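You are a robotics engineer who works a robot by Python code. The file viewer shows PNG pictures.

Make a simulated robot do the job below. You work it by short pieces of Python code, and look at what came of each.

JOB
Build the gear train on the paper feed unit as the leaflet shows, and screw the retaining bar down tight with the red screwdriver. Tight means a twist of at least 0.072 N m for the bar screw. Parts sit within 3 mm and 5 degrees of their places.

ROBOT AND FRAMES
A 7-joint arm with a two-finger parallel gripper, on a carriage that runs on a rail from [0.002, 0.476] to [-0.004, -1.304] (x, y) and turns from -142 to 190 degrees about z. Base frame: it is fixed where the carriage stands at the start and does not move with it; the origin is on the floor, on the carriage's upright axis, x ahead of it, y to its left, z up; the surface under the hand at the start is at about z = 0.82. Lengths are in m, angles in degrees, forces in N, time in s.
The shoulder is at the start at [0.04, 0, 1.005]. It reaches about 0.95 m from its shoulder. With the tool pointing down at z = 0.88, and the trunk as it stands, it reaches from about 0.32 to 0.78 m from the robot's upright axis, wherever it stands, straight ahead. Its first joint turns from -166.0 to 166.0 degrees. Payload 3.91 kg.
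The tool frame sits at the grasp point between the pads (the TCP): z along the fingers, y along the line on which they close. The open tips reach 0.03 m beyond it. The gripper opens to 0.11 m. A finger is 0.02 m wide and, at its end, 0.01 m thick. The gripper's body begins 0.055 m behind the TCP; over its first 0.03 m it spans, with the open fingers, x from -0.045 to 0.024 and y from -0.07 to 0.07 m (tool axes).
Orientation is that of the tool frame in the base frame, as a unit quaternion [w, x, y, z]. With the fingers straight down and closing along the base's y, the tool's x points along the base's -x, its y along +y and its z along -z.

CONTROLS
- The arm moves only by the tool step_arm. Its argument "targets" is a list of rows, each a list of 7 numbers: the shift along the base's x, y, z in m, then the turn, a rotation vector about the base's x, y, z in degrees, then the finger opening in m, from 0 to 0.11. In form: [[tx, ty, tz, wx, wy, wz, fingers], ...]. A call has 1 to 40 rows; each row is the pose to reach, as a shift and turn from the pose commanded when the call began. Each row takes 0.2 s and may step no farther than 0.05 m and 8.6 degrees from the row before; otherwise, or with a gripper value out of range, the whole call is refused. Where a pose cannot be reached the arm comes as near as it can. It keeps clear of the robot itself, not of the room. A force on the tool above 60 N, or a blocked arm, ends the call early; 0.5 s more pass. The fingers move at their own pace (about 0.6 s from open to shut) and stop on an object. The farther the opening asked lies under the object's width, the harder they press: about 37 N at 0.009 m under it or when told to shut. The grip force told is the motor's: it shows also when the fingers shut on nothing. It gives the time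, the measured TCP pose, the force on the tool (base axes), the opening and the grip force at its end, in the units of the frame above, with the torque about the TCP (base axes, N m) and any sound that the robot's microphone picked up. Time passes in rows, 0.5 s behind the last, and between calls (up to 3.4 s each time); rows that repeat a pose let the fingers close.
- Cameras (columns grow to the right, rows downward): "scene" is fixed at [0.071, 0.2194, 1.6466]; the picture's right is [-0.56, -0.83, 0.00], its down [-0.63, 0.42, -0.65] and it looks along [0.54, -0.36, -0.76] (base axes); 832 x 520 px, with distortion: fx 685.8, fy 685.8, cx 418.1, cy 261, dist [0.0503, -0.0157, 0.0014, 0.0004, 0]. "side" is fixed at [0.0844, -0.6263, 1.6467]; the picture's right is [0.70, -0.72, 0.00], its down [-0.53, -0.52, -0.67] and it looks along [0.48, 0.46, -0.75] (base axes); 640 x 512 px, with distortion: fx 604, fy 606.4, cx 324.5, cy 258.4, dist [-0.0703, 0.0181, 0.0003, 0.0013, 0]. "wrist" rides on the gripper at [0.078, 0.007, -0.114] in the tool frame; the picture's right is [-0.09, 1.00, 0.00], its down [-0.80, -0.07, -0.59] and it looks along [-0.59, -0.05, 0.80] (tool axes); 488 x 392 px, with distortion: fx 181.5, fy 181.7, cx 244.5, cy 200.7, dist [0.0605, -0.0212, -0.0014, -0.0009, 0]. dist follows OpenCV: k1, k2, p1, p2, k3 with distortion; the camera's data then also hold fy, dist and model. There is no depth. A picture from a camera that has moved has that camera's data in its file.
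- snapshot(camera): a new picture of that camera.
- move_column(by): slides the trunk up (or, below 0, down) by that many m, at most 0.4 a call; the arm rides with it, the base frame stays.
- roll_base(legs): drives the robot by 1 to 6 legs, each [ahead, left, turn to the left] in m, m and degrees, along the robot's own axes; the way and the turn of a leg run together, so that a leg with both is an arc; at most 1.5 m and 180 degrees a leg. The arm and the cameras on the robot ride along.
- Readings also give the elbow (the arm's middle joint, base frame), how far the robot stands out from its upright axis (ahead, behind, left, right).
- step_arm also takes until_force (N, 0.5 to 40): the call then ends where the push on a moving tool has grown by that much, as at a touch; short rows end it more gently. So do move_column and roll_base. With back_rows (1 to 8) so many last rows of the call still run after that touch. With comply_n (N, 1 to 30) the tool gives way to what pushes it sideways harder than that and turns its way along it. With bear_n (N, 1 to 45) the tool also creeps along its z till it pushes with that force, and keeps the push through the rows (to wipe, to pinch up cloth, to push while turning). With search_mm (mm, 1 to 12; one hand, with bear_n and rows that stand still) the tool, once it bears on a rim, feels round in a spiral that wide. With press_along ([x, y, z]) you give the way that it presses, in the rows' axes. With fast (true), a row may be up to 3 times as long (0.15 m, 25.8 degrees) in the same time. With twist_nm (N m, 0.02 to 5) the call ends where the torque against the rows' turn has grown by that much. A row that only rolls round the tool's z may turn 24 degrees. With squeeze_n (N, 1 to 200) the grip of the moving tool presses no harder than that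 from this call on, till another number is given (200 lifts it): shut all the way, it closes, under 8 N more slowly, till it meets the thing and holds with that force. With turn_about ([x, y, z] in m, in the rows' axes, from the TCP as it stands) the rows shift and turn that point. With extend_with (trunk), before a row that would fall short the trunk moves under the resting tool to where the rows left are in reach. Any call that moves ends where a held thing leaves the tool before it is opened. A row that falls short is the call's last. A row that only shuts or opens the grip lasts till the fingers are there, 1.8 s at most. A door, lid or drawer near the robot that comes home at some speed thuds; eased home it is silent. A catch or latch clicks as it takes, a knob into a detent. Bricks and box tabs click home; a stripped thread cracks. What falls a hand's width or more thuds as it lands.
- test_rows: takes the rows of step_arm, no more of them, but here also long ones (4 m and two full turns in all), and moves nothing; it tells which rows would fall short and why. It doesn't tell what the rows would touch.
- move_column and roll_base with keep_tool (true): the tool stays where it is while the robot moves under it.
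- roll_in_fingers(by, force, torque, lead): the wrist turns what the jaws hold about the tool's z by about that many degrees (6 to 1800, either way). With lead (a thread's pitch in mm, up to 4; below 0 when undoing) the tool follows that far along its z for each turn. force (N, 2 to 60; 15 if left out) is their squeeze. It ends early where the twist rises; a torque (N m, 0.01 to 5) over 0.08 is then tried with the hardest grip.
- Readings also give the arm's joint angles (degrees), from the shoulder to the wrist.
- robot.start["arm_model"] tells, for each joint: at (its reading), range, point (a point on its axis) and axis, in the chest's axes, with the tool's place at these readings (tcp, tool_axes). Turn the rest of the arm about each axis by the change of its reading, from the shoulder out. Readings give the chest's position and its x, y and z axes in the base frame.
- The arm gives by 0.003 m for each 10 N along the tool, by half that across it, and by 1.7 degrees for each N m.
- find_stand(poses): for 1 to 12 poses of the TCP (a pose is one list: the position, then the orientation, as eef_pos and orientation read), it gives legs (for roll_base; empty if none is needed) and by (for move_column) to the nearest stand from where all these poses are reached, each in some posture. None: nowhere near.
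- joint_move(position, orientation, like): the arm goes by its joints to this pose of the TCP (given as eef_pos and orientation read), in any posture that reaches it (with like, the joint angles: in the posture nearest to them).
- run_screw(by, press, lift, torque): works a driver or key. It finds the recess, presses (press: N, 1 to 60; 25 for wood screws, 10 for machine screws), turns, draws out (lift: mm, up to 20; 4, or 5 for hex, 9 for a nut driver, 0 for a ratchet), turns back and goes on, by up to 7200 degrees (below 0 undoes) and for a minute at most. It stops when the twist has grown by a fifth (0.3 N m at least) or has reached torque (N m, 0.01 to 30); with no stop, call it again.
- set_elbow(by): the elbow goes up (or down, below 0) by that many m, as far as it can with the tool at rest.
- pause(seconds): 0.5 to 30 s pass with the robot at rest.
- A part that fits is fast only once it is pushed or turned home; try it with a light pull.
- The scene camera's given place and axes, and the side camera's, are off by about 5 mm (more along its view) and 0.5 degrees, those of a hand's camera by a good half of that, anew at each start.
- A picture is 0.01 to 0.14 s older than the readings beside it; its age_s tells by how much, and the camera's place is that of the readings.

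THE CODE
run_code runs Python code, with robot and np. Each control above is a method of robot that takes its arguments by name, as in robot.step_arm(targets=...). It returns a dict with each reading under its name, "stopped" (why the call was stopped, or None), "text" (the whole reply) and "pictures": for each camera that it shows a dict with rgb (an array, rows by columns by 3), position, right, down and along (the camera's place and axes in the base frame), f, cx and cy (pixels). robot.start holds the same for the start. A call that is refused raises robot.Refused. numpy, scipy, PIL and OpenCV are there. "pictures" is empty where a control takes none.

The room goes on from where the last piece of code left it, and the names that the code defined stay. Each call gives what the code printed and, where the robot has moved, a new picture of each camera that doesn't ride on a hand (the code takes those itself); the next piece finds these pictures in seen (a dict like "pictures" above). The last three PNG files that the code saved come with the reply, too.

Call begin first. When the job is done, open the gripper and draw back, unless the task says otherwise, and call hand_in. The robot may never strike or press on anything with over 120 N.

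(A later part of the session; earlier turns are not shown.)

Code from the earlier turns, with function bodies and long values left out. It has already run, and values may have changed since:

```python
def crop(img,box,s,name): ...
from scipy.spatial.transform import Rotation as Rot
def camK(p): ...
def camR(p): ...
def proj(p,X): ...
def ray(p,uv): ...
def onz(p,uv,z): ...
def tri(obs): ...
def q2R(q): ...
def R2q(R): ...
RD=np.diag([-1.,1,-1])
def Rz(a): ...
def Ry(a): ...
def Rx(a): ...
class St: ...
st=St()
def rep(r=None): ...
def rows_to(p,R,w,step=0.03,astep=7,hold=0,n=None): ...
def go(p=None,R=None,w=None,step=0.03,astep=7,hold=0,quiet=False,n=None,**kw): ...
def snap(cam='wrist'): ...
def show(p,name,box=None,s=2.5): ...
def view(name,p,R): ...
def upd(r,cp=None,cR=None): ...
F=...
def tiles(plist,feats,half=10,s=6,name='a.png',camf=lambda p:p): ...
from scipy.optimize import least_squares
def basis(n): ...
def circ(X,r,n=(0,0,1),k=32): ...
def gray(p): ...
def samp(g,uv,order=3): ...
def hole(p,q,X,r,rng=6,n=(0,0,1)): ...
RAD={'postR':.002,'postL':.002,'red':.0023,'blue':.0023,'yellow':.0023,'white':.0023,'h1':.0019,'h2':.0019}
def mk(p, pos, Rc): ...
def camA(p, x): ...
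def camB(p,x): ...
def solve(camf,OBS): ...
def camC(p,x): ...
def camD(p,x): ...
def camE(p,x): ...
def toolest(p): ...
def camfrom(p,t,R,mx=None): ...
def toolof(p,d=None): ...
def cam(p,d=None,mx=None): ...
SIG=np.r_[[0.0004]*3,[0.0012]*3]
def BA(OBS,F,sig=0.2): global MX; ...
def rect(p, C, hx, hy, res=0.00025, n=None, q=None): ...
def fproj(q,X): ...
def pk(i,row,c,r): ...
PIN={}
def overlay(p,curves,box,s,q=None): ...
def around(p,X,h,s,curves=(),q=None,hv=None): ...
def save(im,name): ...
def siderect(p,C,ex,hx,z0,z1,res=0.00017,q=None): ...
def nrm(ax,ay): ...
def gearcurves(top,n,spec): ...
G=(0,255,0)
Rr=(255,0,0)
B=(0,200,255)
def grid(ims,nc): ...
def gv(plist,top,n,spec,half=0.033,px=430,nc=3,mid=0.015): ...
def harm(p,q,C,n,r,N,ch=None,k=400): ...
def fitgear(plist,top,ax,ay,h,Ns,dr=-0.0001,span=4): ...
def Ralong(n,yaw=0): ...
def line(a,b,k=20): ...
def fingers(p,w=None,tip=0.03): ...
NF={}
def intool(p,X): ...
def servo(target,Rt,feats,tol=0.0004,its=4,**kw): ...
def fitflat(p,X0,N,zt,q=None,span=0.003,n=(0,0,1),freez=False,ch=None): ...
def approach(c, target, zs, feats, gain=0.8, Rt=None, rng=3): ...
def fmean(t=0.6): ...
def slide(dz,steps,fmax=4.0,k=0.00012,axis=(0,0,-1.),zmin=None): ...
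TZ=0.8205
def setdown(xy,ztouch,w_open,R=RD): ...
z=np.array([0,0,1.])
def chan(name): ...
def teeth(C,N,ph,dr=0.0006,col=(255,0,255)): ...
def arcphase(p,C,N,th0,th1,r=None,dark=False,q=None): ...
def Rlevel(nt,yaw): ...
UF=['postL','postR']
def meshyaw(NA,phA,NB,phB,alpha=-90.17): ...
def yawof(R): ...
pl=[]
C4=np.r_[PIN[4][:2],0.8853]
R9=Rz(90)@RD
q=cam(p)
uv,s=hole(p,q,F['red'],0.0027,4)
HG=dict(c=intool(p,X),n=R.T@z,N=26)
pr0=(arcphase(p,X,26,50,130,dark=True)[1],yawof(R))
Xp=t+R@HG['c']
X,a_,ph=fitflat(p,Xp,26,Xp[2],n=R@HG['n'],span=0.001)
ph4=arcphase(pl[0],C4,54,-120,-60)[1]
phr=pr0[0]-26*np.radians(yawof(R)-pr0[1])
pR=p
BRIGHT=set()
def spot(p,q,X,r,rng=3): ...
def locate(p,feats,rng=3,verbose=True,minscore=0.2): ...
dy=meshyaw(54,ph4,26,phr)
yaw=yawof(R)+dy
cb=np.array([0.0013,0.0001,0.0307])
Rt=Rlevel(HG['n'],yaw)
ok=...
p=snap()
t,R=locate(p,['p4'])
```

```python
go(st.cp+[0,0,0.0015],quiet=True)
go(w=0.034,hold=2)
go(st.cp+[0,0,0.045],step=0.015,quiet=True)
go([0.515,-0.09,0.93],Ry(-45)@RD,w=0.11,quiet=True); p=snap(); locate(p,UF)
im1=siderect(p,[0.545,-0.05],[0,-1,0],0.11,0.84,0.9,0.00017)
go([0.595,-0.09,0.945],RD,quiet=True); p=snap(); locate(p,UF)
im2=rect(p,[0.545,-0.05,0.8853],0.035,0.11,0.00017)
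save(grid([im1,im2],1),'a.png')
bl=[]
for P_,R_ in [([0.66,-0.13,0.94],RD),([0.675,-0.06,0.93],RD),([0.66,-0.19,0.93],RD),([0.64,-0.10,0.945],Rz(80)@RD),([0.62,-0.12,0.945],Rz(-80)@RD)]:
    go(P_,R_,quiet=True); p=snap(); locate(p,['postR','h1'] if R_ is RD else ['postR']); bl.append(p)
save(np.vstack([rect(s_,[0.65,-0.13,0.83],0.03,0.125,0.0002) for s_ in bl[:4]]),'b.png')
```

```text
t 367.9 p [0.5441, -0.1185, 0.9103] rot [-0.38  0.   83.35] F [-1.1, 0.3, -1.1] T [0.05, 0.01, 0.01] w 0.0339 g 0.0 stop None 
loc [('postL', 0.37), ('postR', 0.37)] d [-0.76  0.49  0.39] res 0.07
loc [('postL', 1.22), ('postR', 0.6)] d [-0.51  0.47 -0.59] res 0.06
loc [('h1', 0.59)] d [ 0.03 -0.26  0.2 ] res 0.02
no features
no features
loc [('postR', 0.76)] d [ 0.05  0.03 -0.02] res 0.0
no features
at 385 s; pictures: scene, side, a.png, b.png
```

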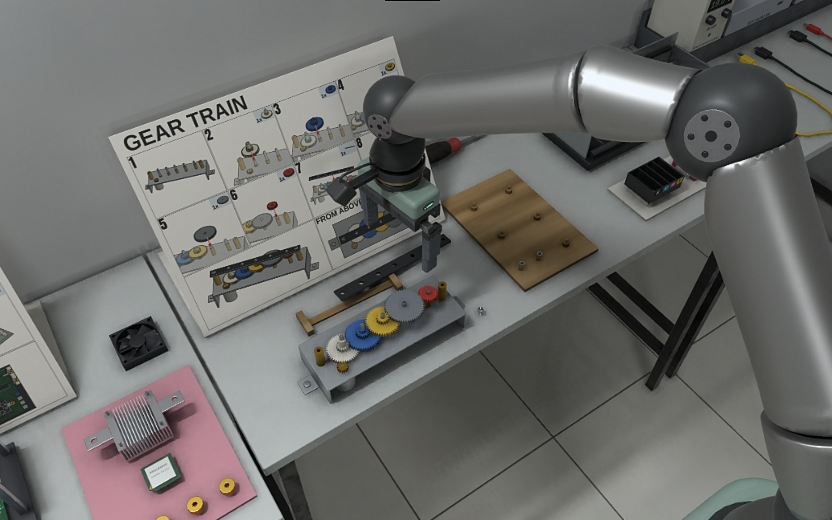

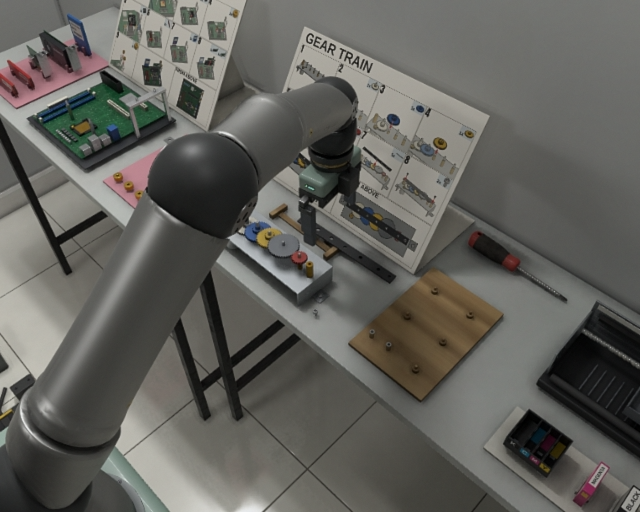

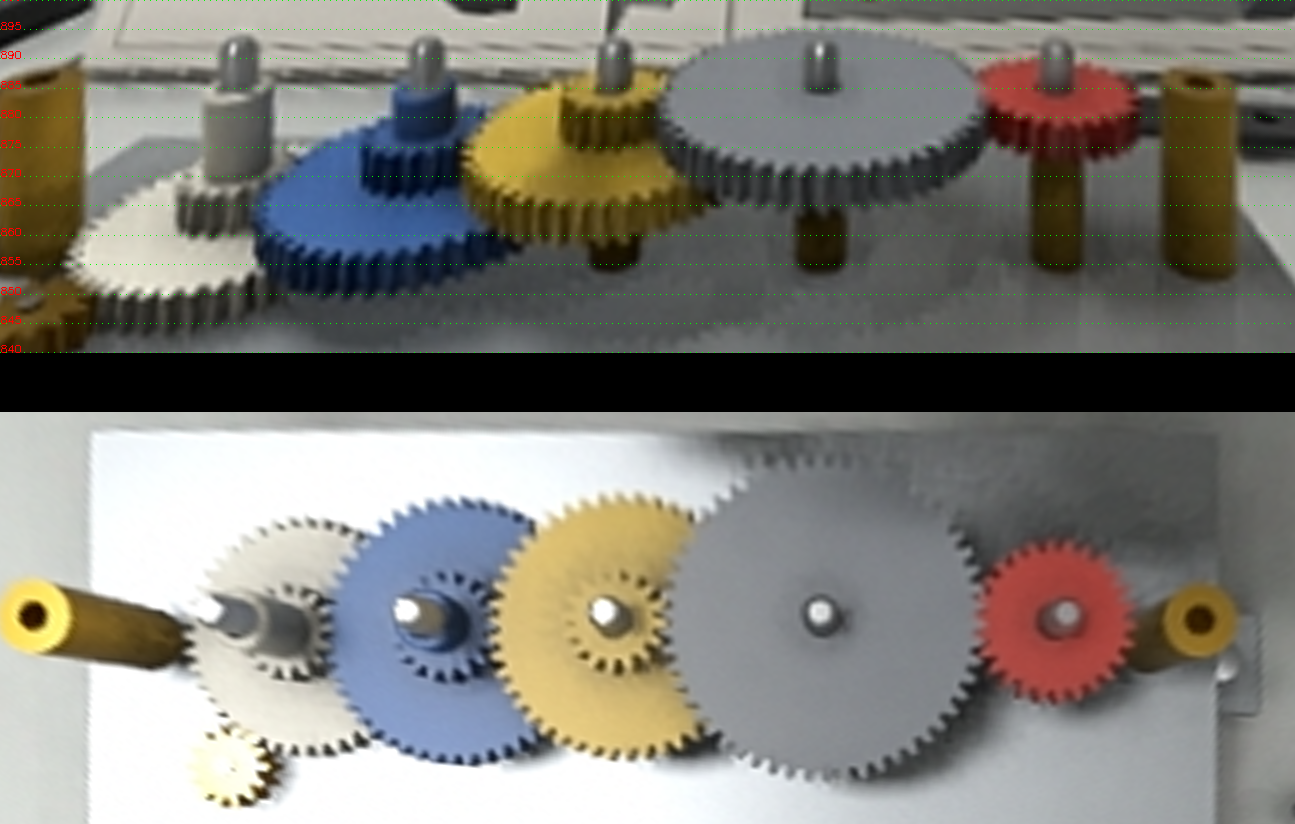

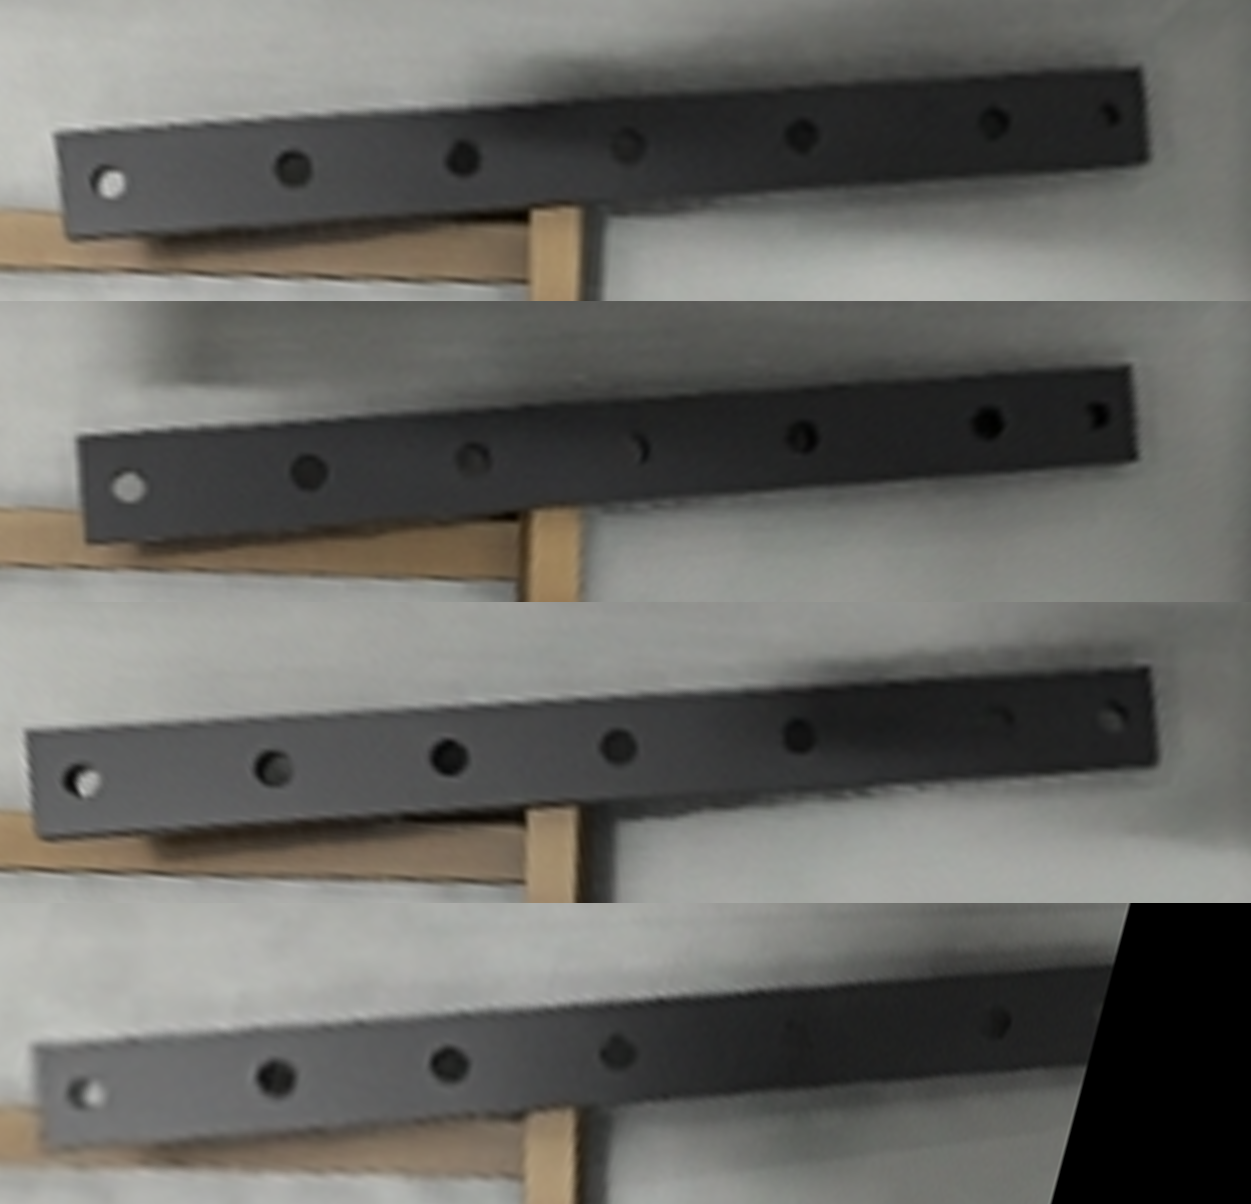

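```python
BS=np.array([0,34.05,66.05,98.05,133.05,173.05,197.0])/1000
picks={0:{0:(108,181),1:(293,169),2:(463,158),3:(627,146),4:(802,135),5:(994,122),6:(1106,114)},
1:{0:(128,486),1:(309,471),2:(473,459),3:(632,448),4:(801,437),5:(987,423),6:(1096,416)},
2:{0:(82,779),1:(273,768),2:(450,757),3:(618,746),4:(799,735),6:(1113,716)},
3:{0:(86,1092),1:(276,1078),2:(450,1065),3:(618,1053),5:(994,1022)}}
corn={0:[(56,132),(1141,68)],1:[(78,436),(1130,366)],2:[(26,731),(1149,667)],3:[(34,1043)]}
def pk2(k,c,r): return fproj(cam(bl[k]),np.array([0.68-0.0002*(r-301*k),-0.005-0.0002*c,0.83]))[0]
# bar frame: origin at hole 3 (top face), y toward hole 0, z up
def barpts(x,L): return x[:3]+np.array(L)@Rot.from_rotvec(x[3:6]).as_matrix().T
HL=np.c_[0*BS,BS[3]-BS,0*BS]
def res(x):
    out=[]
    for k in picks:
        q=cam(bl[k])
        for j,cr in picks[k].items(): out+=list(fproj(q,barpts(x,HL[j]))[0]-pk2(k,*cr))
        for j,cr in enumerate(corn[k]): out+=list(fproj(q,barpts(x,[x[6],[HL[0,1]+x[7],HL[6,1]-x[7]][j],0]))[0]-pk2(k,*cr))
    return np.r_[out,(x[6]-0.01)/0.001,x[4]/0.05]
o=least_squares(res,[0.65,-0.13,0.835,0.09,0,0.06,0.01,0.008],x_scale=0.001); xb=o.x
print(xb[:3],np.degrees(xb[3:6]),xb[6:]*1000,np.sqrt((o.fun**2).mean()))
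def barcurves(x,w=0.01,e=0.008,th=0.003):
    y0=HL[0,1]+e;y1=HL[6,1]-e; Rb=Rot.from_rotvec(x[3:6]).as_matrix()
    cs_=[(circ(barpts(x,h),0.003,Rb[:,2],16),G) for h in HL]
    for a,b in [((w,y0,0),(w,y1,0)),((-w,y0,0),(-w,y1,0)),((w,y0,0),(-w,y0,0)),((w,y1,0),(-w,y1,0))]: cs_.append((barpts(x,line(a,b,40 if a[0]==b[0] else 6)),Rr))
    cs_.append((barpts(x,line((-w,y0,-th),(-w,y1,-th),40)),B))
    return cs_
save(np.vstack([overlay(bl[0],barcurves(xb),(130,110,370,170),5.4),overlay(bl[2],barcurves(xb),(190,110,430,170),5.4)]),'a.png')
save(np.hstack([overlay(bl[3],barcurves(xb),(170,0,280,220),5),overlay(bl[4],barcurves(xb),(200,0,330,220),5)]),'b.png')
print(barpts(xb,HL))
```

```text
[ 0.6493 -0.1299  0.8352] [5.6425 0.1823 5.3133] [9.6634 8.7689] 0.25213303893501215
[[ 0.6403 -0.0327  0.8448]
 [ 0.6434 -0.0665  0.8415]
 [ 0.6464 -0.0982  0.8383]
 [ 0.6493 -0.1299  0.8352]
 [ 0.6526 -0.1646  0.8318]
 [ 0.6563 -0.2042  0.8278]
 [ 0.6585 -0.2279  0.8255]]
at 385 s; pictures: a.png, b.png
```

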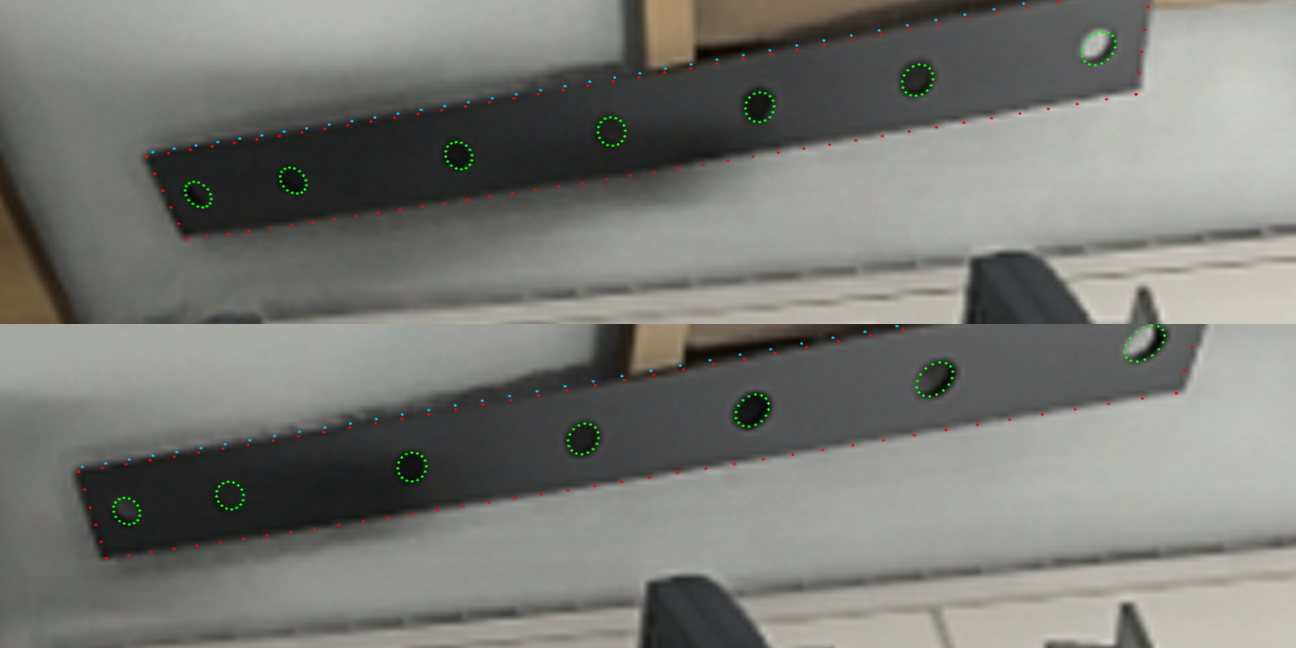

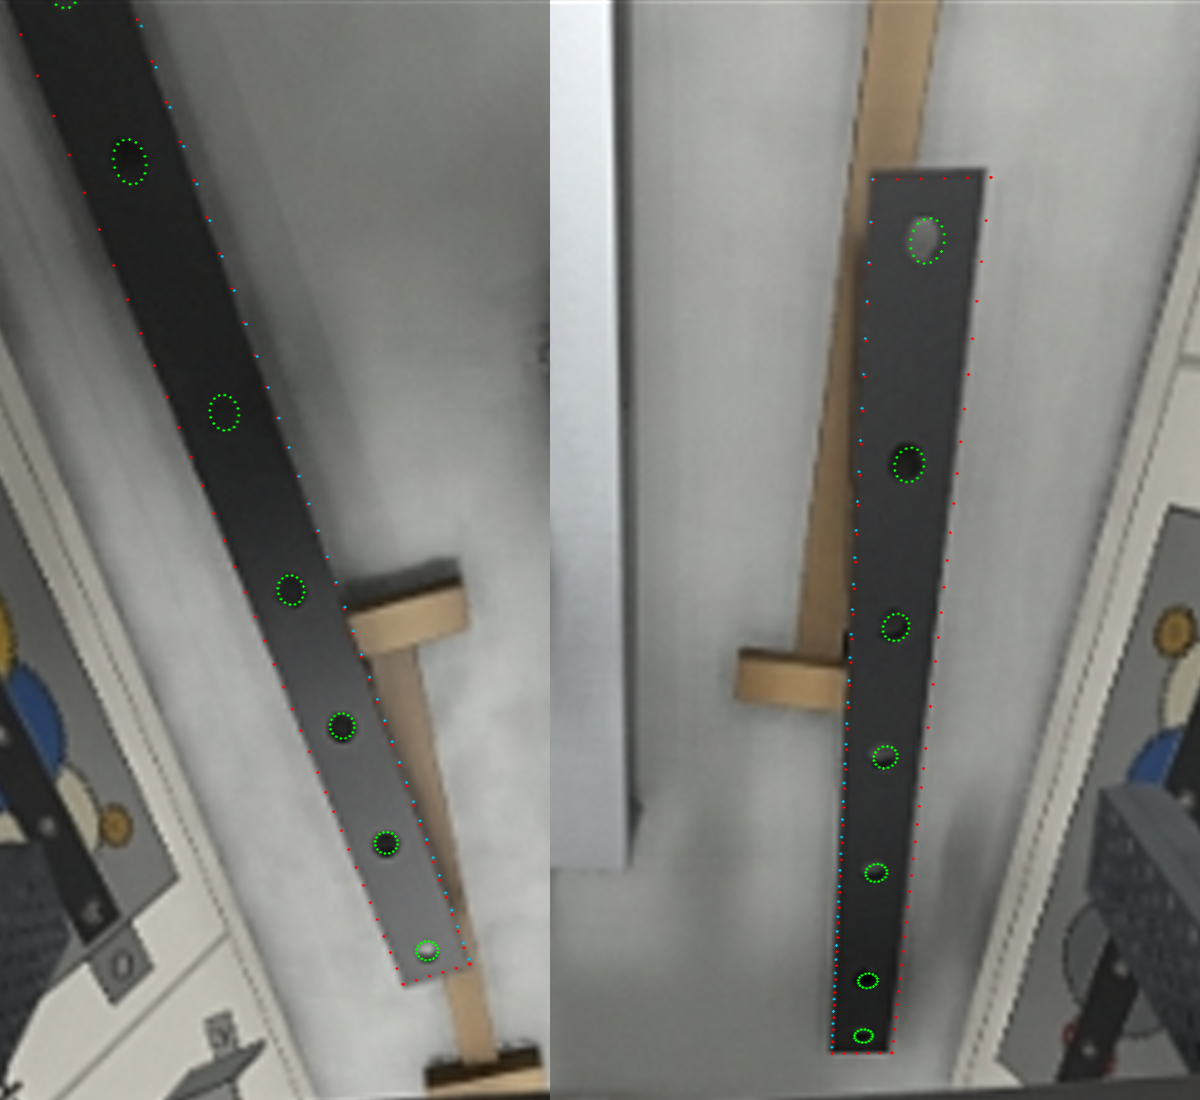

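```python
Rbar=Rot.from_rotvec(xb[3:6]).as_matrix(); nb=Rbar[:,2]
for j in range(7): F['b%d'%j]=barpts(xb,HL[j]); RAD['b%d'%j]=0.003; NF['b%d'%j]=nb
Rt=Rbar@Rz(90)@RD; Gp=barpts(xb,[0,0.032,0])
go([0.63,-0.11,0.96],RD,quiet=True)
go(Gp+nb*0.10,Rt,w=0.036,hold=1)
go(Gp+nb*0.055,Rt,hold=1)
p=snap(); locate(p,['postR'])
save(overlay(p,barcurves(xb)+fingers(p),(170,20,320,220),6),'a.png')
go(Gp+nb*0.037,Rt,hold=1)
p=snap(); locate(p,['postR']); print(intool(p,Gp)*1000)
save(overlay(p,barcurves(xb)+fingers(p),(170,20,320,220),6),'b.png')
```

```text
t 391.6 p [0.6471, -0.108, 0.9389] rot [ 4.9  -4.25 95.02] F [-0.2, 0.5, 0.0] T [0.0, -0.02, -0.04] w 0.0417 g 0.2 stop None 
t 392.8 p [0.651, -0.1028, 0.8951] rot [ 5.03 -4.13 95.19] F [-0.9, 0.0, -0.3] T [0.02, -0.03, 0.04] w 0.0366 g 0.0 stop None 
loc [('postR', 1.2)] d [ 0.2  -0.01 -0.19] res 0.01
t 393.7 p [0.6493, -0.1006, 0.8774] rot [ 5.03 -4.13 95.19] F [0.4, 0.0, 0.4] T [-0.01, 0.03, 0.02] w 0.0366 g 0.2 stop None 
loc [('postR', 1.29)] d [ 0.14  0.32 -0.01] res 0.01
[ 1.1229  3.1702 38.376 ]
at 394 s; pictures: scene, side, a.png, b.png
```

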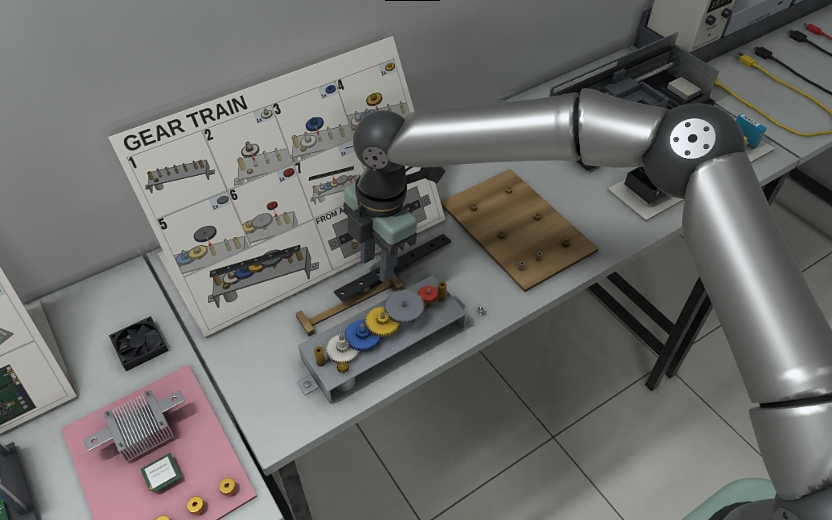

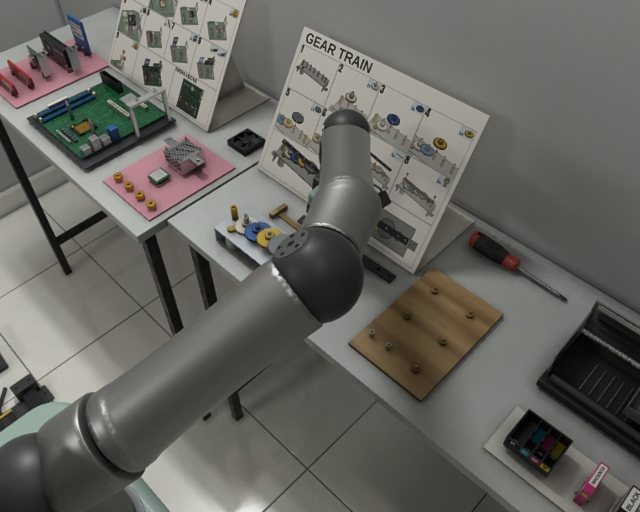

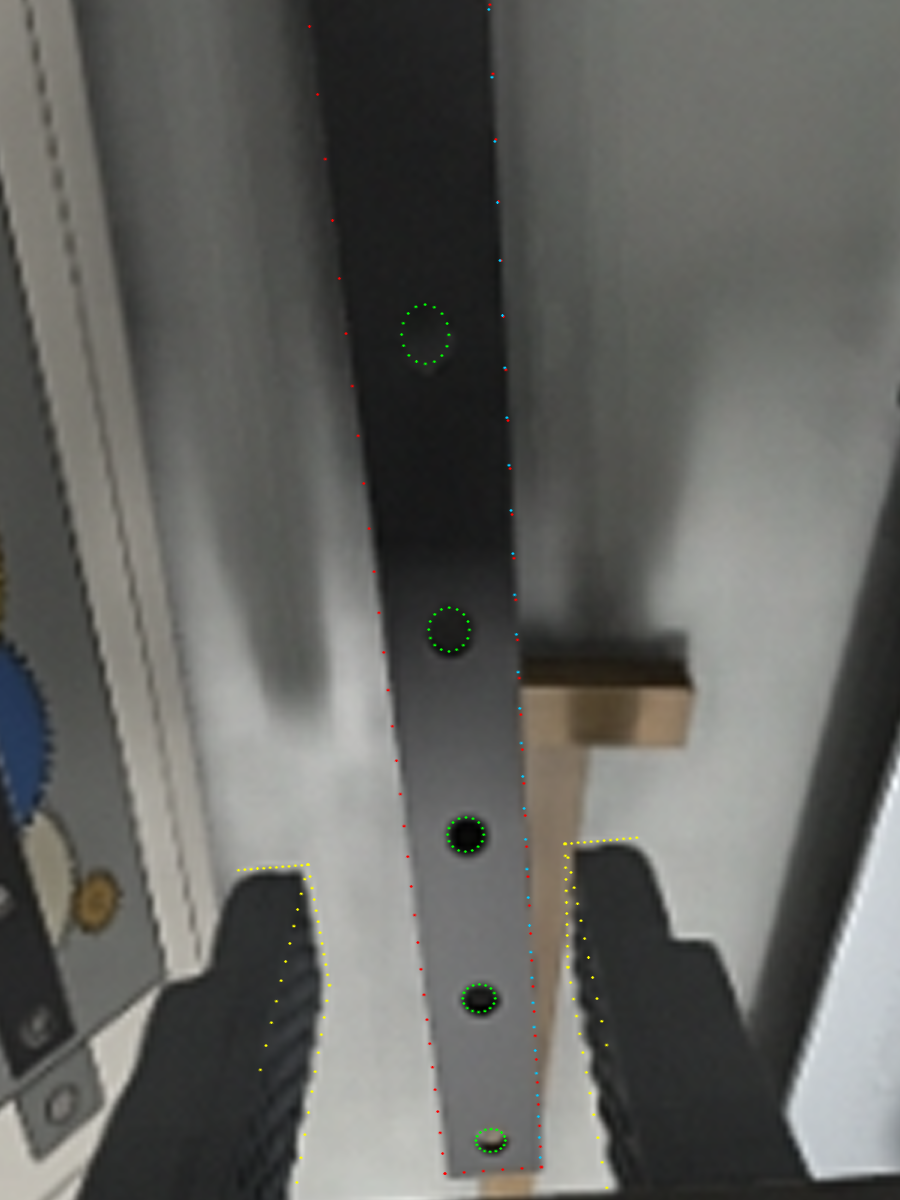

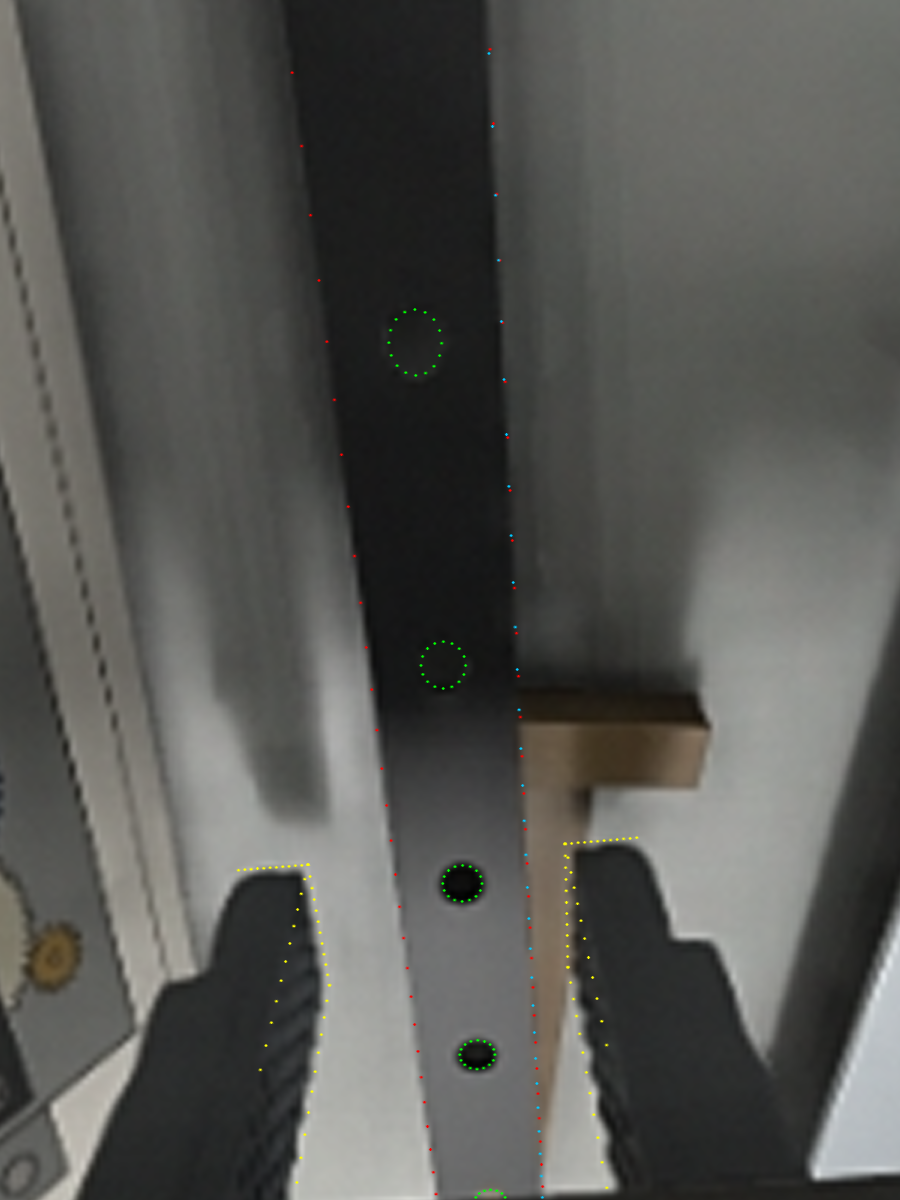

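```python
p=approach(np.array([0,0,0.024]),Gp,[0.849,0.846,0.843,0.8405],['postR','b2','b1'],Rt=Rt,gain=0.7)
t,R=toolof(p); e=Gp-(t+R@np.array([0,0,0.024])); e[:2]*=0.5
r=go(st.cp+e,step=0.001,until_force=2.5)
p=snap(); t,R=locate(p,['postR','b2','b1']); print(intool(p,Gp)*1000, np.degrees(Rot.from_matrix(Rt.T@R).as_rotvec()))
pre=p
go(w=0.0,hold=3,squeeze_n=25)
p=snap(); p['d']=pre['d']; p['te']=pre['te']
save(overlay(p,barcurves(xb)+fingers(p),(170,20,320,220),6),'b.png'); post=p
```

```text
at z 0.8526 err [-3.2   0.07] rot err [-0.05 -0.31  0.06] F [0.4, 0.0, 0.4]
 at z 0.8487 err [1.01 0.63] rot err [0.27 0.07 0.07] F [-0.4, -0.6, 0.4]
 at z 0.8458 err [ 0.54 -0.51] rot err [0.21 0.1  0.07] F [-0.3, -0.7, 0.2]
 at z 0.8427 err [1.2  0.54] rot err [-0.1  -0.31  0.08] F [0.2, -0.7, -0.2]
 at z 0.8417 err [ 0.53 -0.44] rot err [-0.08 -0.29  0.06] F [0.2, -0.1, -0.1]
t 397.7 p [0.644, -0.1007, 0.8615] rot [ 4.9  -4.26 95.19] F [-0.2, 0.1, 0.7] T [0.02, -0.04, 0.02] w 0.0366 g 0.1 stop None 
loc [('postR', 1.28), ('b2', 1.27), ('b1', 1.01)] d [ 0.39  0.34 -0.27] res 0.26
[ 0.3142 -1.9265 23.268 ] [-0.2984 -0.0869  0.1007]
t 399.3 p [0.6441, -0.1008, 0.8615] rot [ 4.51 -4.39 95.19] F [0.2, 0.9, -0.1] T [-0.01, 0.01, -0.01] w 0.0194 g 22.5 stop None
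at 399 s; pictures: scene, side, b.png
```

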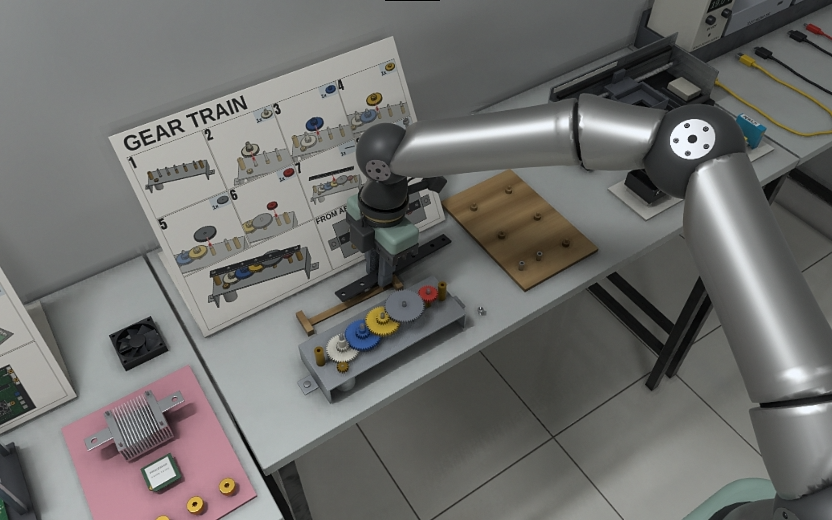

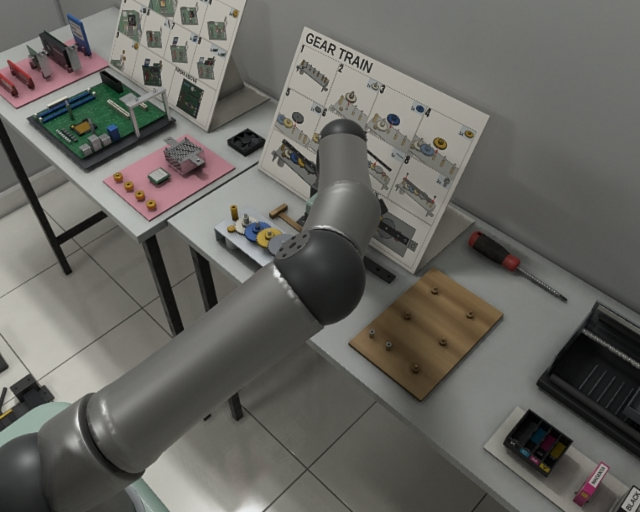

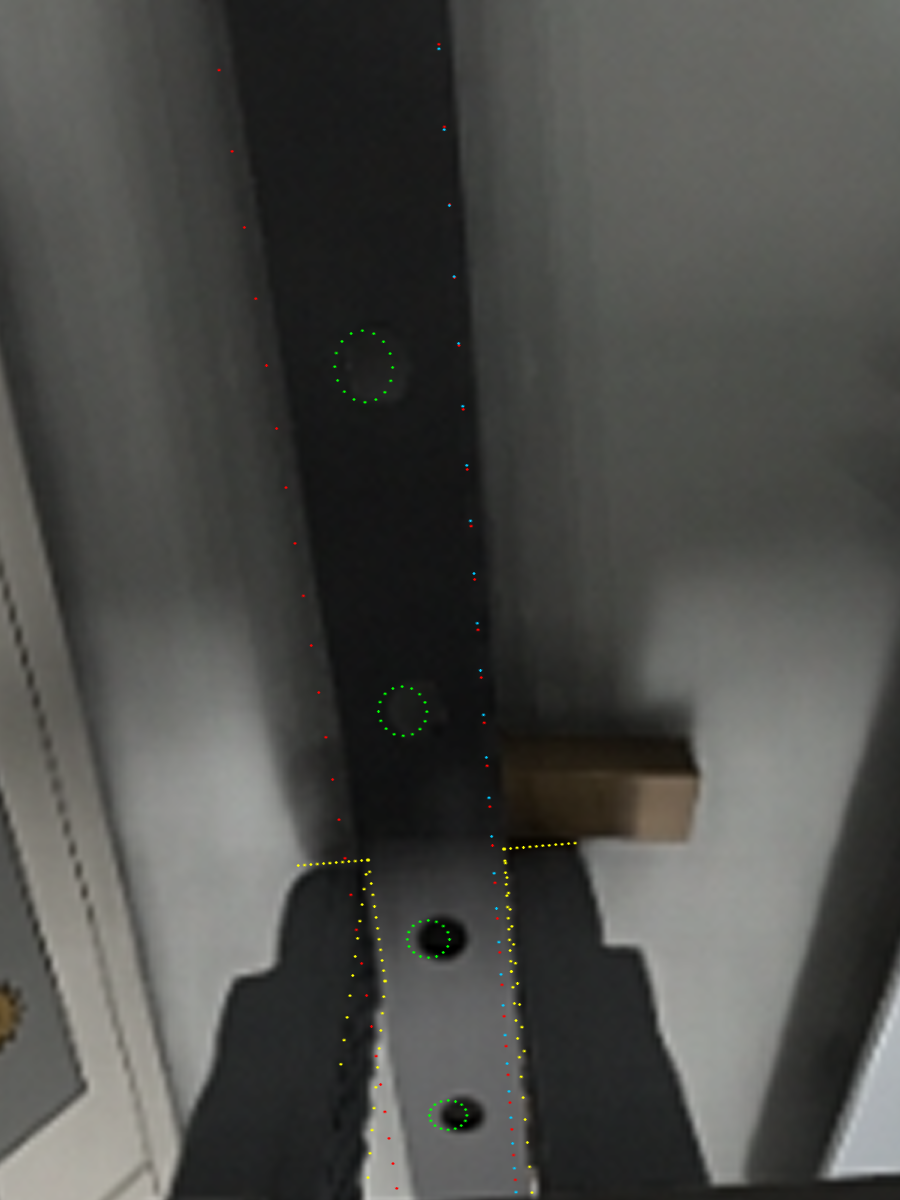

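```python
go(st.cp+[0,0,0.02],step=0.003)
go(st.cp+[-0.01,0,0.05],step=0.015)
go([0.61,-0.09,0.95],R9,hold=1)
p=snap(); locate(p,['postR']); t,R=toolof(p)
def bar_in_hand(p,h):  # h: hole2 position in tool (3), rotvec in tool (3)
    t,R=toolof(p); Rb=R@Rot.from_rotvec(h[3:]).as_matrix()@(Rz(90)@RD).T
    return np.r_[t+R@h[:3]-Rb@HL[2],Rot.from_matrix(Rb).as_rotvec()]
hb=np.array([0.0003,0,0.0233,0,0,0])
save(overlay(p,barcurves(bar_in_hand(p,hb)),(170,0,320,220),5.5),'b.png'); pb1=p
s1=snap('scene'); crop(s1['rgb'],(280,220,500,360),6,'a.png')
```

```text
t 401.1 p [0.6467, -0.1, 0.8812] rot [ 4.51 -4.39 95.19] F [-0.7, -1.0, 0.0] T [0.04, -0.03, 0.02] w 0.0194 g 21.9 stop None 
t 402.3 p [0.6374, -0.1003, 0.9304] rot [ 4.51 -4.39 95.19] F [-1.1, -0.2, -0.2] T [0.02, -0.02, 0.02] w 0.0194 g 22.2 stop None 
t 403.2 p [0.6108, -0.0887, 0.9512] rot [-0.13  0.13 90.  ] F [0.5, 0.7, 0.8] T [0.03, -0.02, -0.02] w 0.0194 g 22.0 stop None 
loc [('postR', 0.55)] d [ 0.57  0.03 -0.19] res 0.04
at 403 s; pictures: scene, side, b.png, a.png
```

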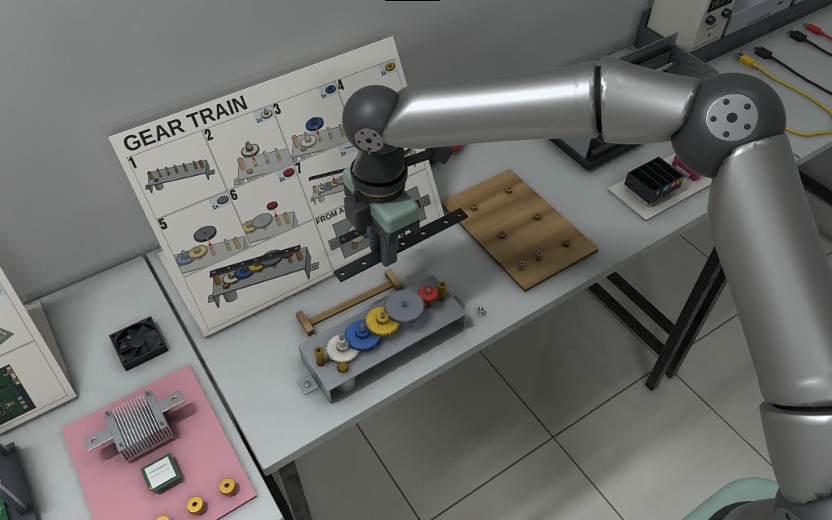

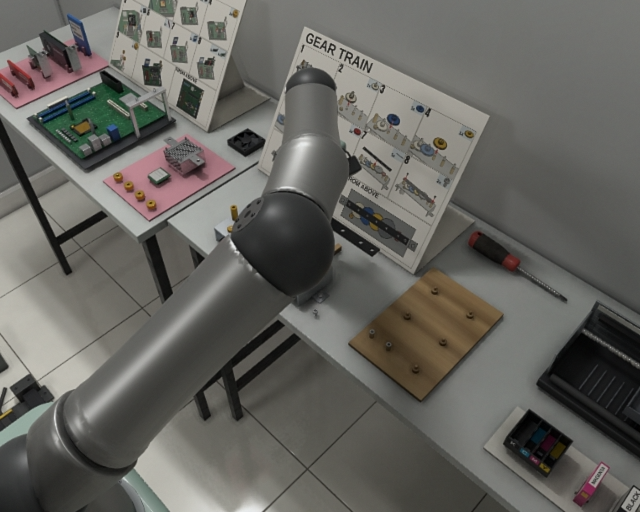

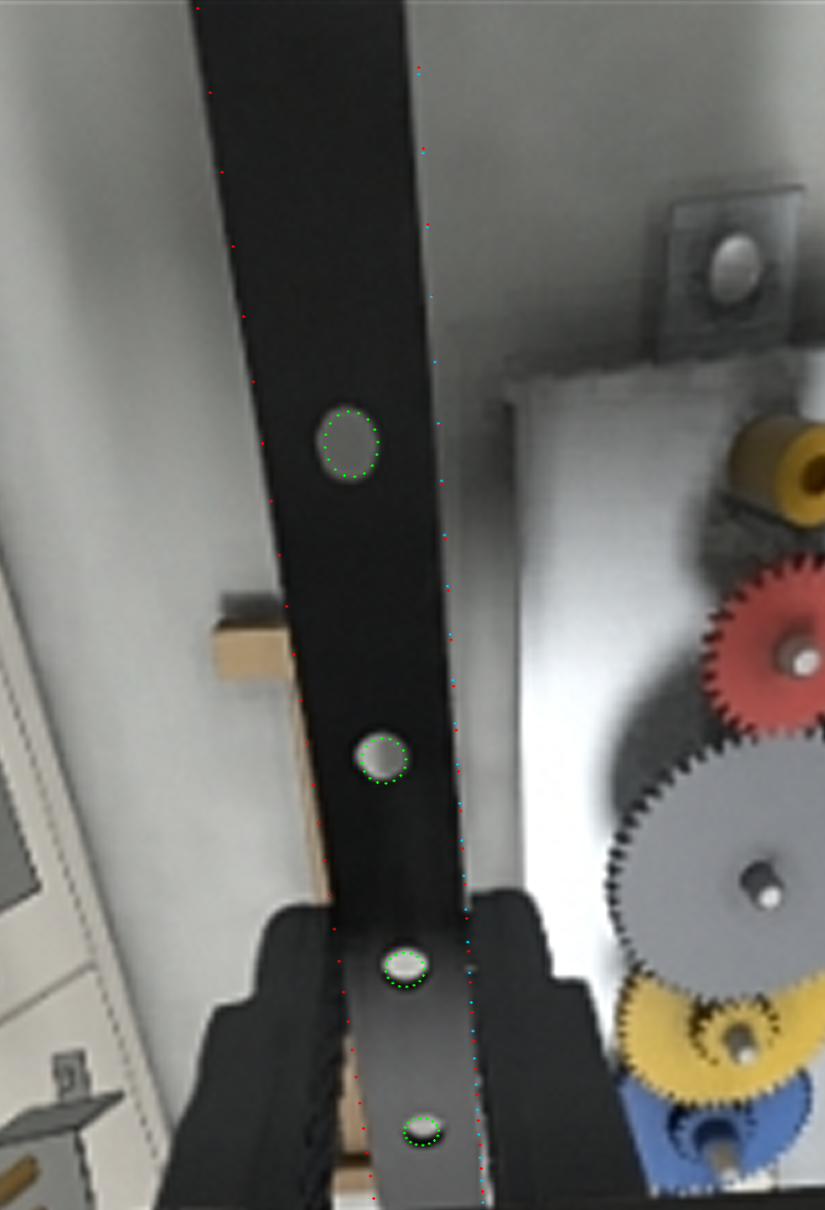

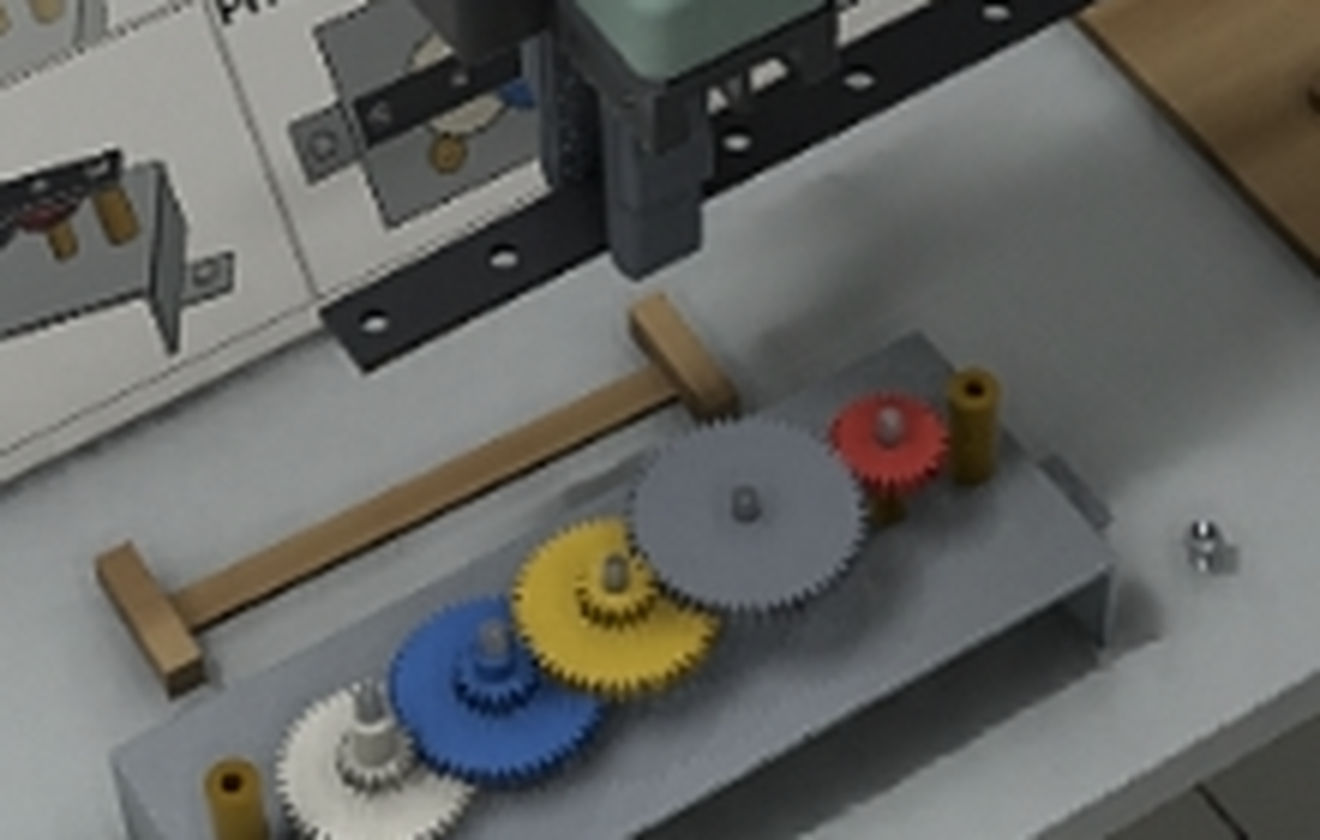

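```python
hb=np.array([0.0003,-0.0001,0.0233,0,0,np.radians(-0.3)])
Rt=Rz(-0.17)@Rz(90)@RD@Rot.from_rotvec(hb[3:]).as_matrix().T
cb=hb[:3]+[0,0,0.004]
def unitcurves():
    return [(circ(np.r_[PIN[4][:2],0.8853],0.028,k=60),(255,0,255)),(circ(np.r_[PIN[3][:2],0.8783],0.024,k=50),(255,0,255)),(circ(np.r_[PIN[2][:2],0.8713],0.025,k=50),(255,0,255)),(circ(np.r_[PIN[5][:2],0.8853],0.014,k=30),(255,0,255))]+[(PIN[k][None],(255,255,0)) for k in PIN]
go(np.r_[PIN[2][:2],0.925]-Rt@cb,Rt,hold=1)
p=approach(cb,PIN[2],[0.912,0.905,0.901,0.898],[],Rt=Rt,gain=0.5)
xb2=bar_in_hand(p,hb); print(barpts(xb2,HL[[0,6]]))
save(overlay(p,barcurves(xb2)+unitcurves(),(170,0,320,220),5.5),'b.png')
s1=snap('scene'); crop(s1['rgb'],(280,250,500,390),6,'a.png')
```

```text
t 404.5 p [0.5463, -0.012, 0.954] rot [ 0.38  0.13 89.51] F [0.3, 0.9, -1.5] T [-0.01, -0.01, -0.03] w 0.0194 g 22.3 stop None 
no features
 at z 0.9266 err [-1.43 -1.02] rot err [-0.13 -0.29 -0.02] F [0.3, 0.9, -1.5]
no features
 at z 0.9118 err [ 0.17 -0.5 ] rot err [0.08 0.16 0.  ] F [0.1, 0.3, 1.1]
no features
 at z 0.9039 err [ 0.32 -0.33] rot err [ 0.09  0.08 -0.07] F [0.2, 0.0, -0.2]
no features
 at z 0.9008 err [0.34 0.47] rot err [ 0.11  0.13 -0.03] F [0.0, 0.7, 0.3]
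no features
 at z 0.8987 err [0.43 0.76] rot err [-0.06 -0.25 -0.01] F [-0.9, -0.4, 0.2]
[[ 0.5448  0.0527  0.9028]
 [ 0.5442 -0.1443  0.9026]]
at 408 s; pictures: scene, side, b.png, a.png
```

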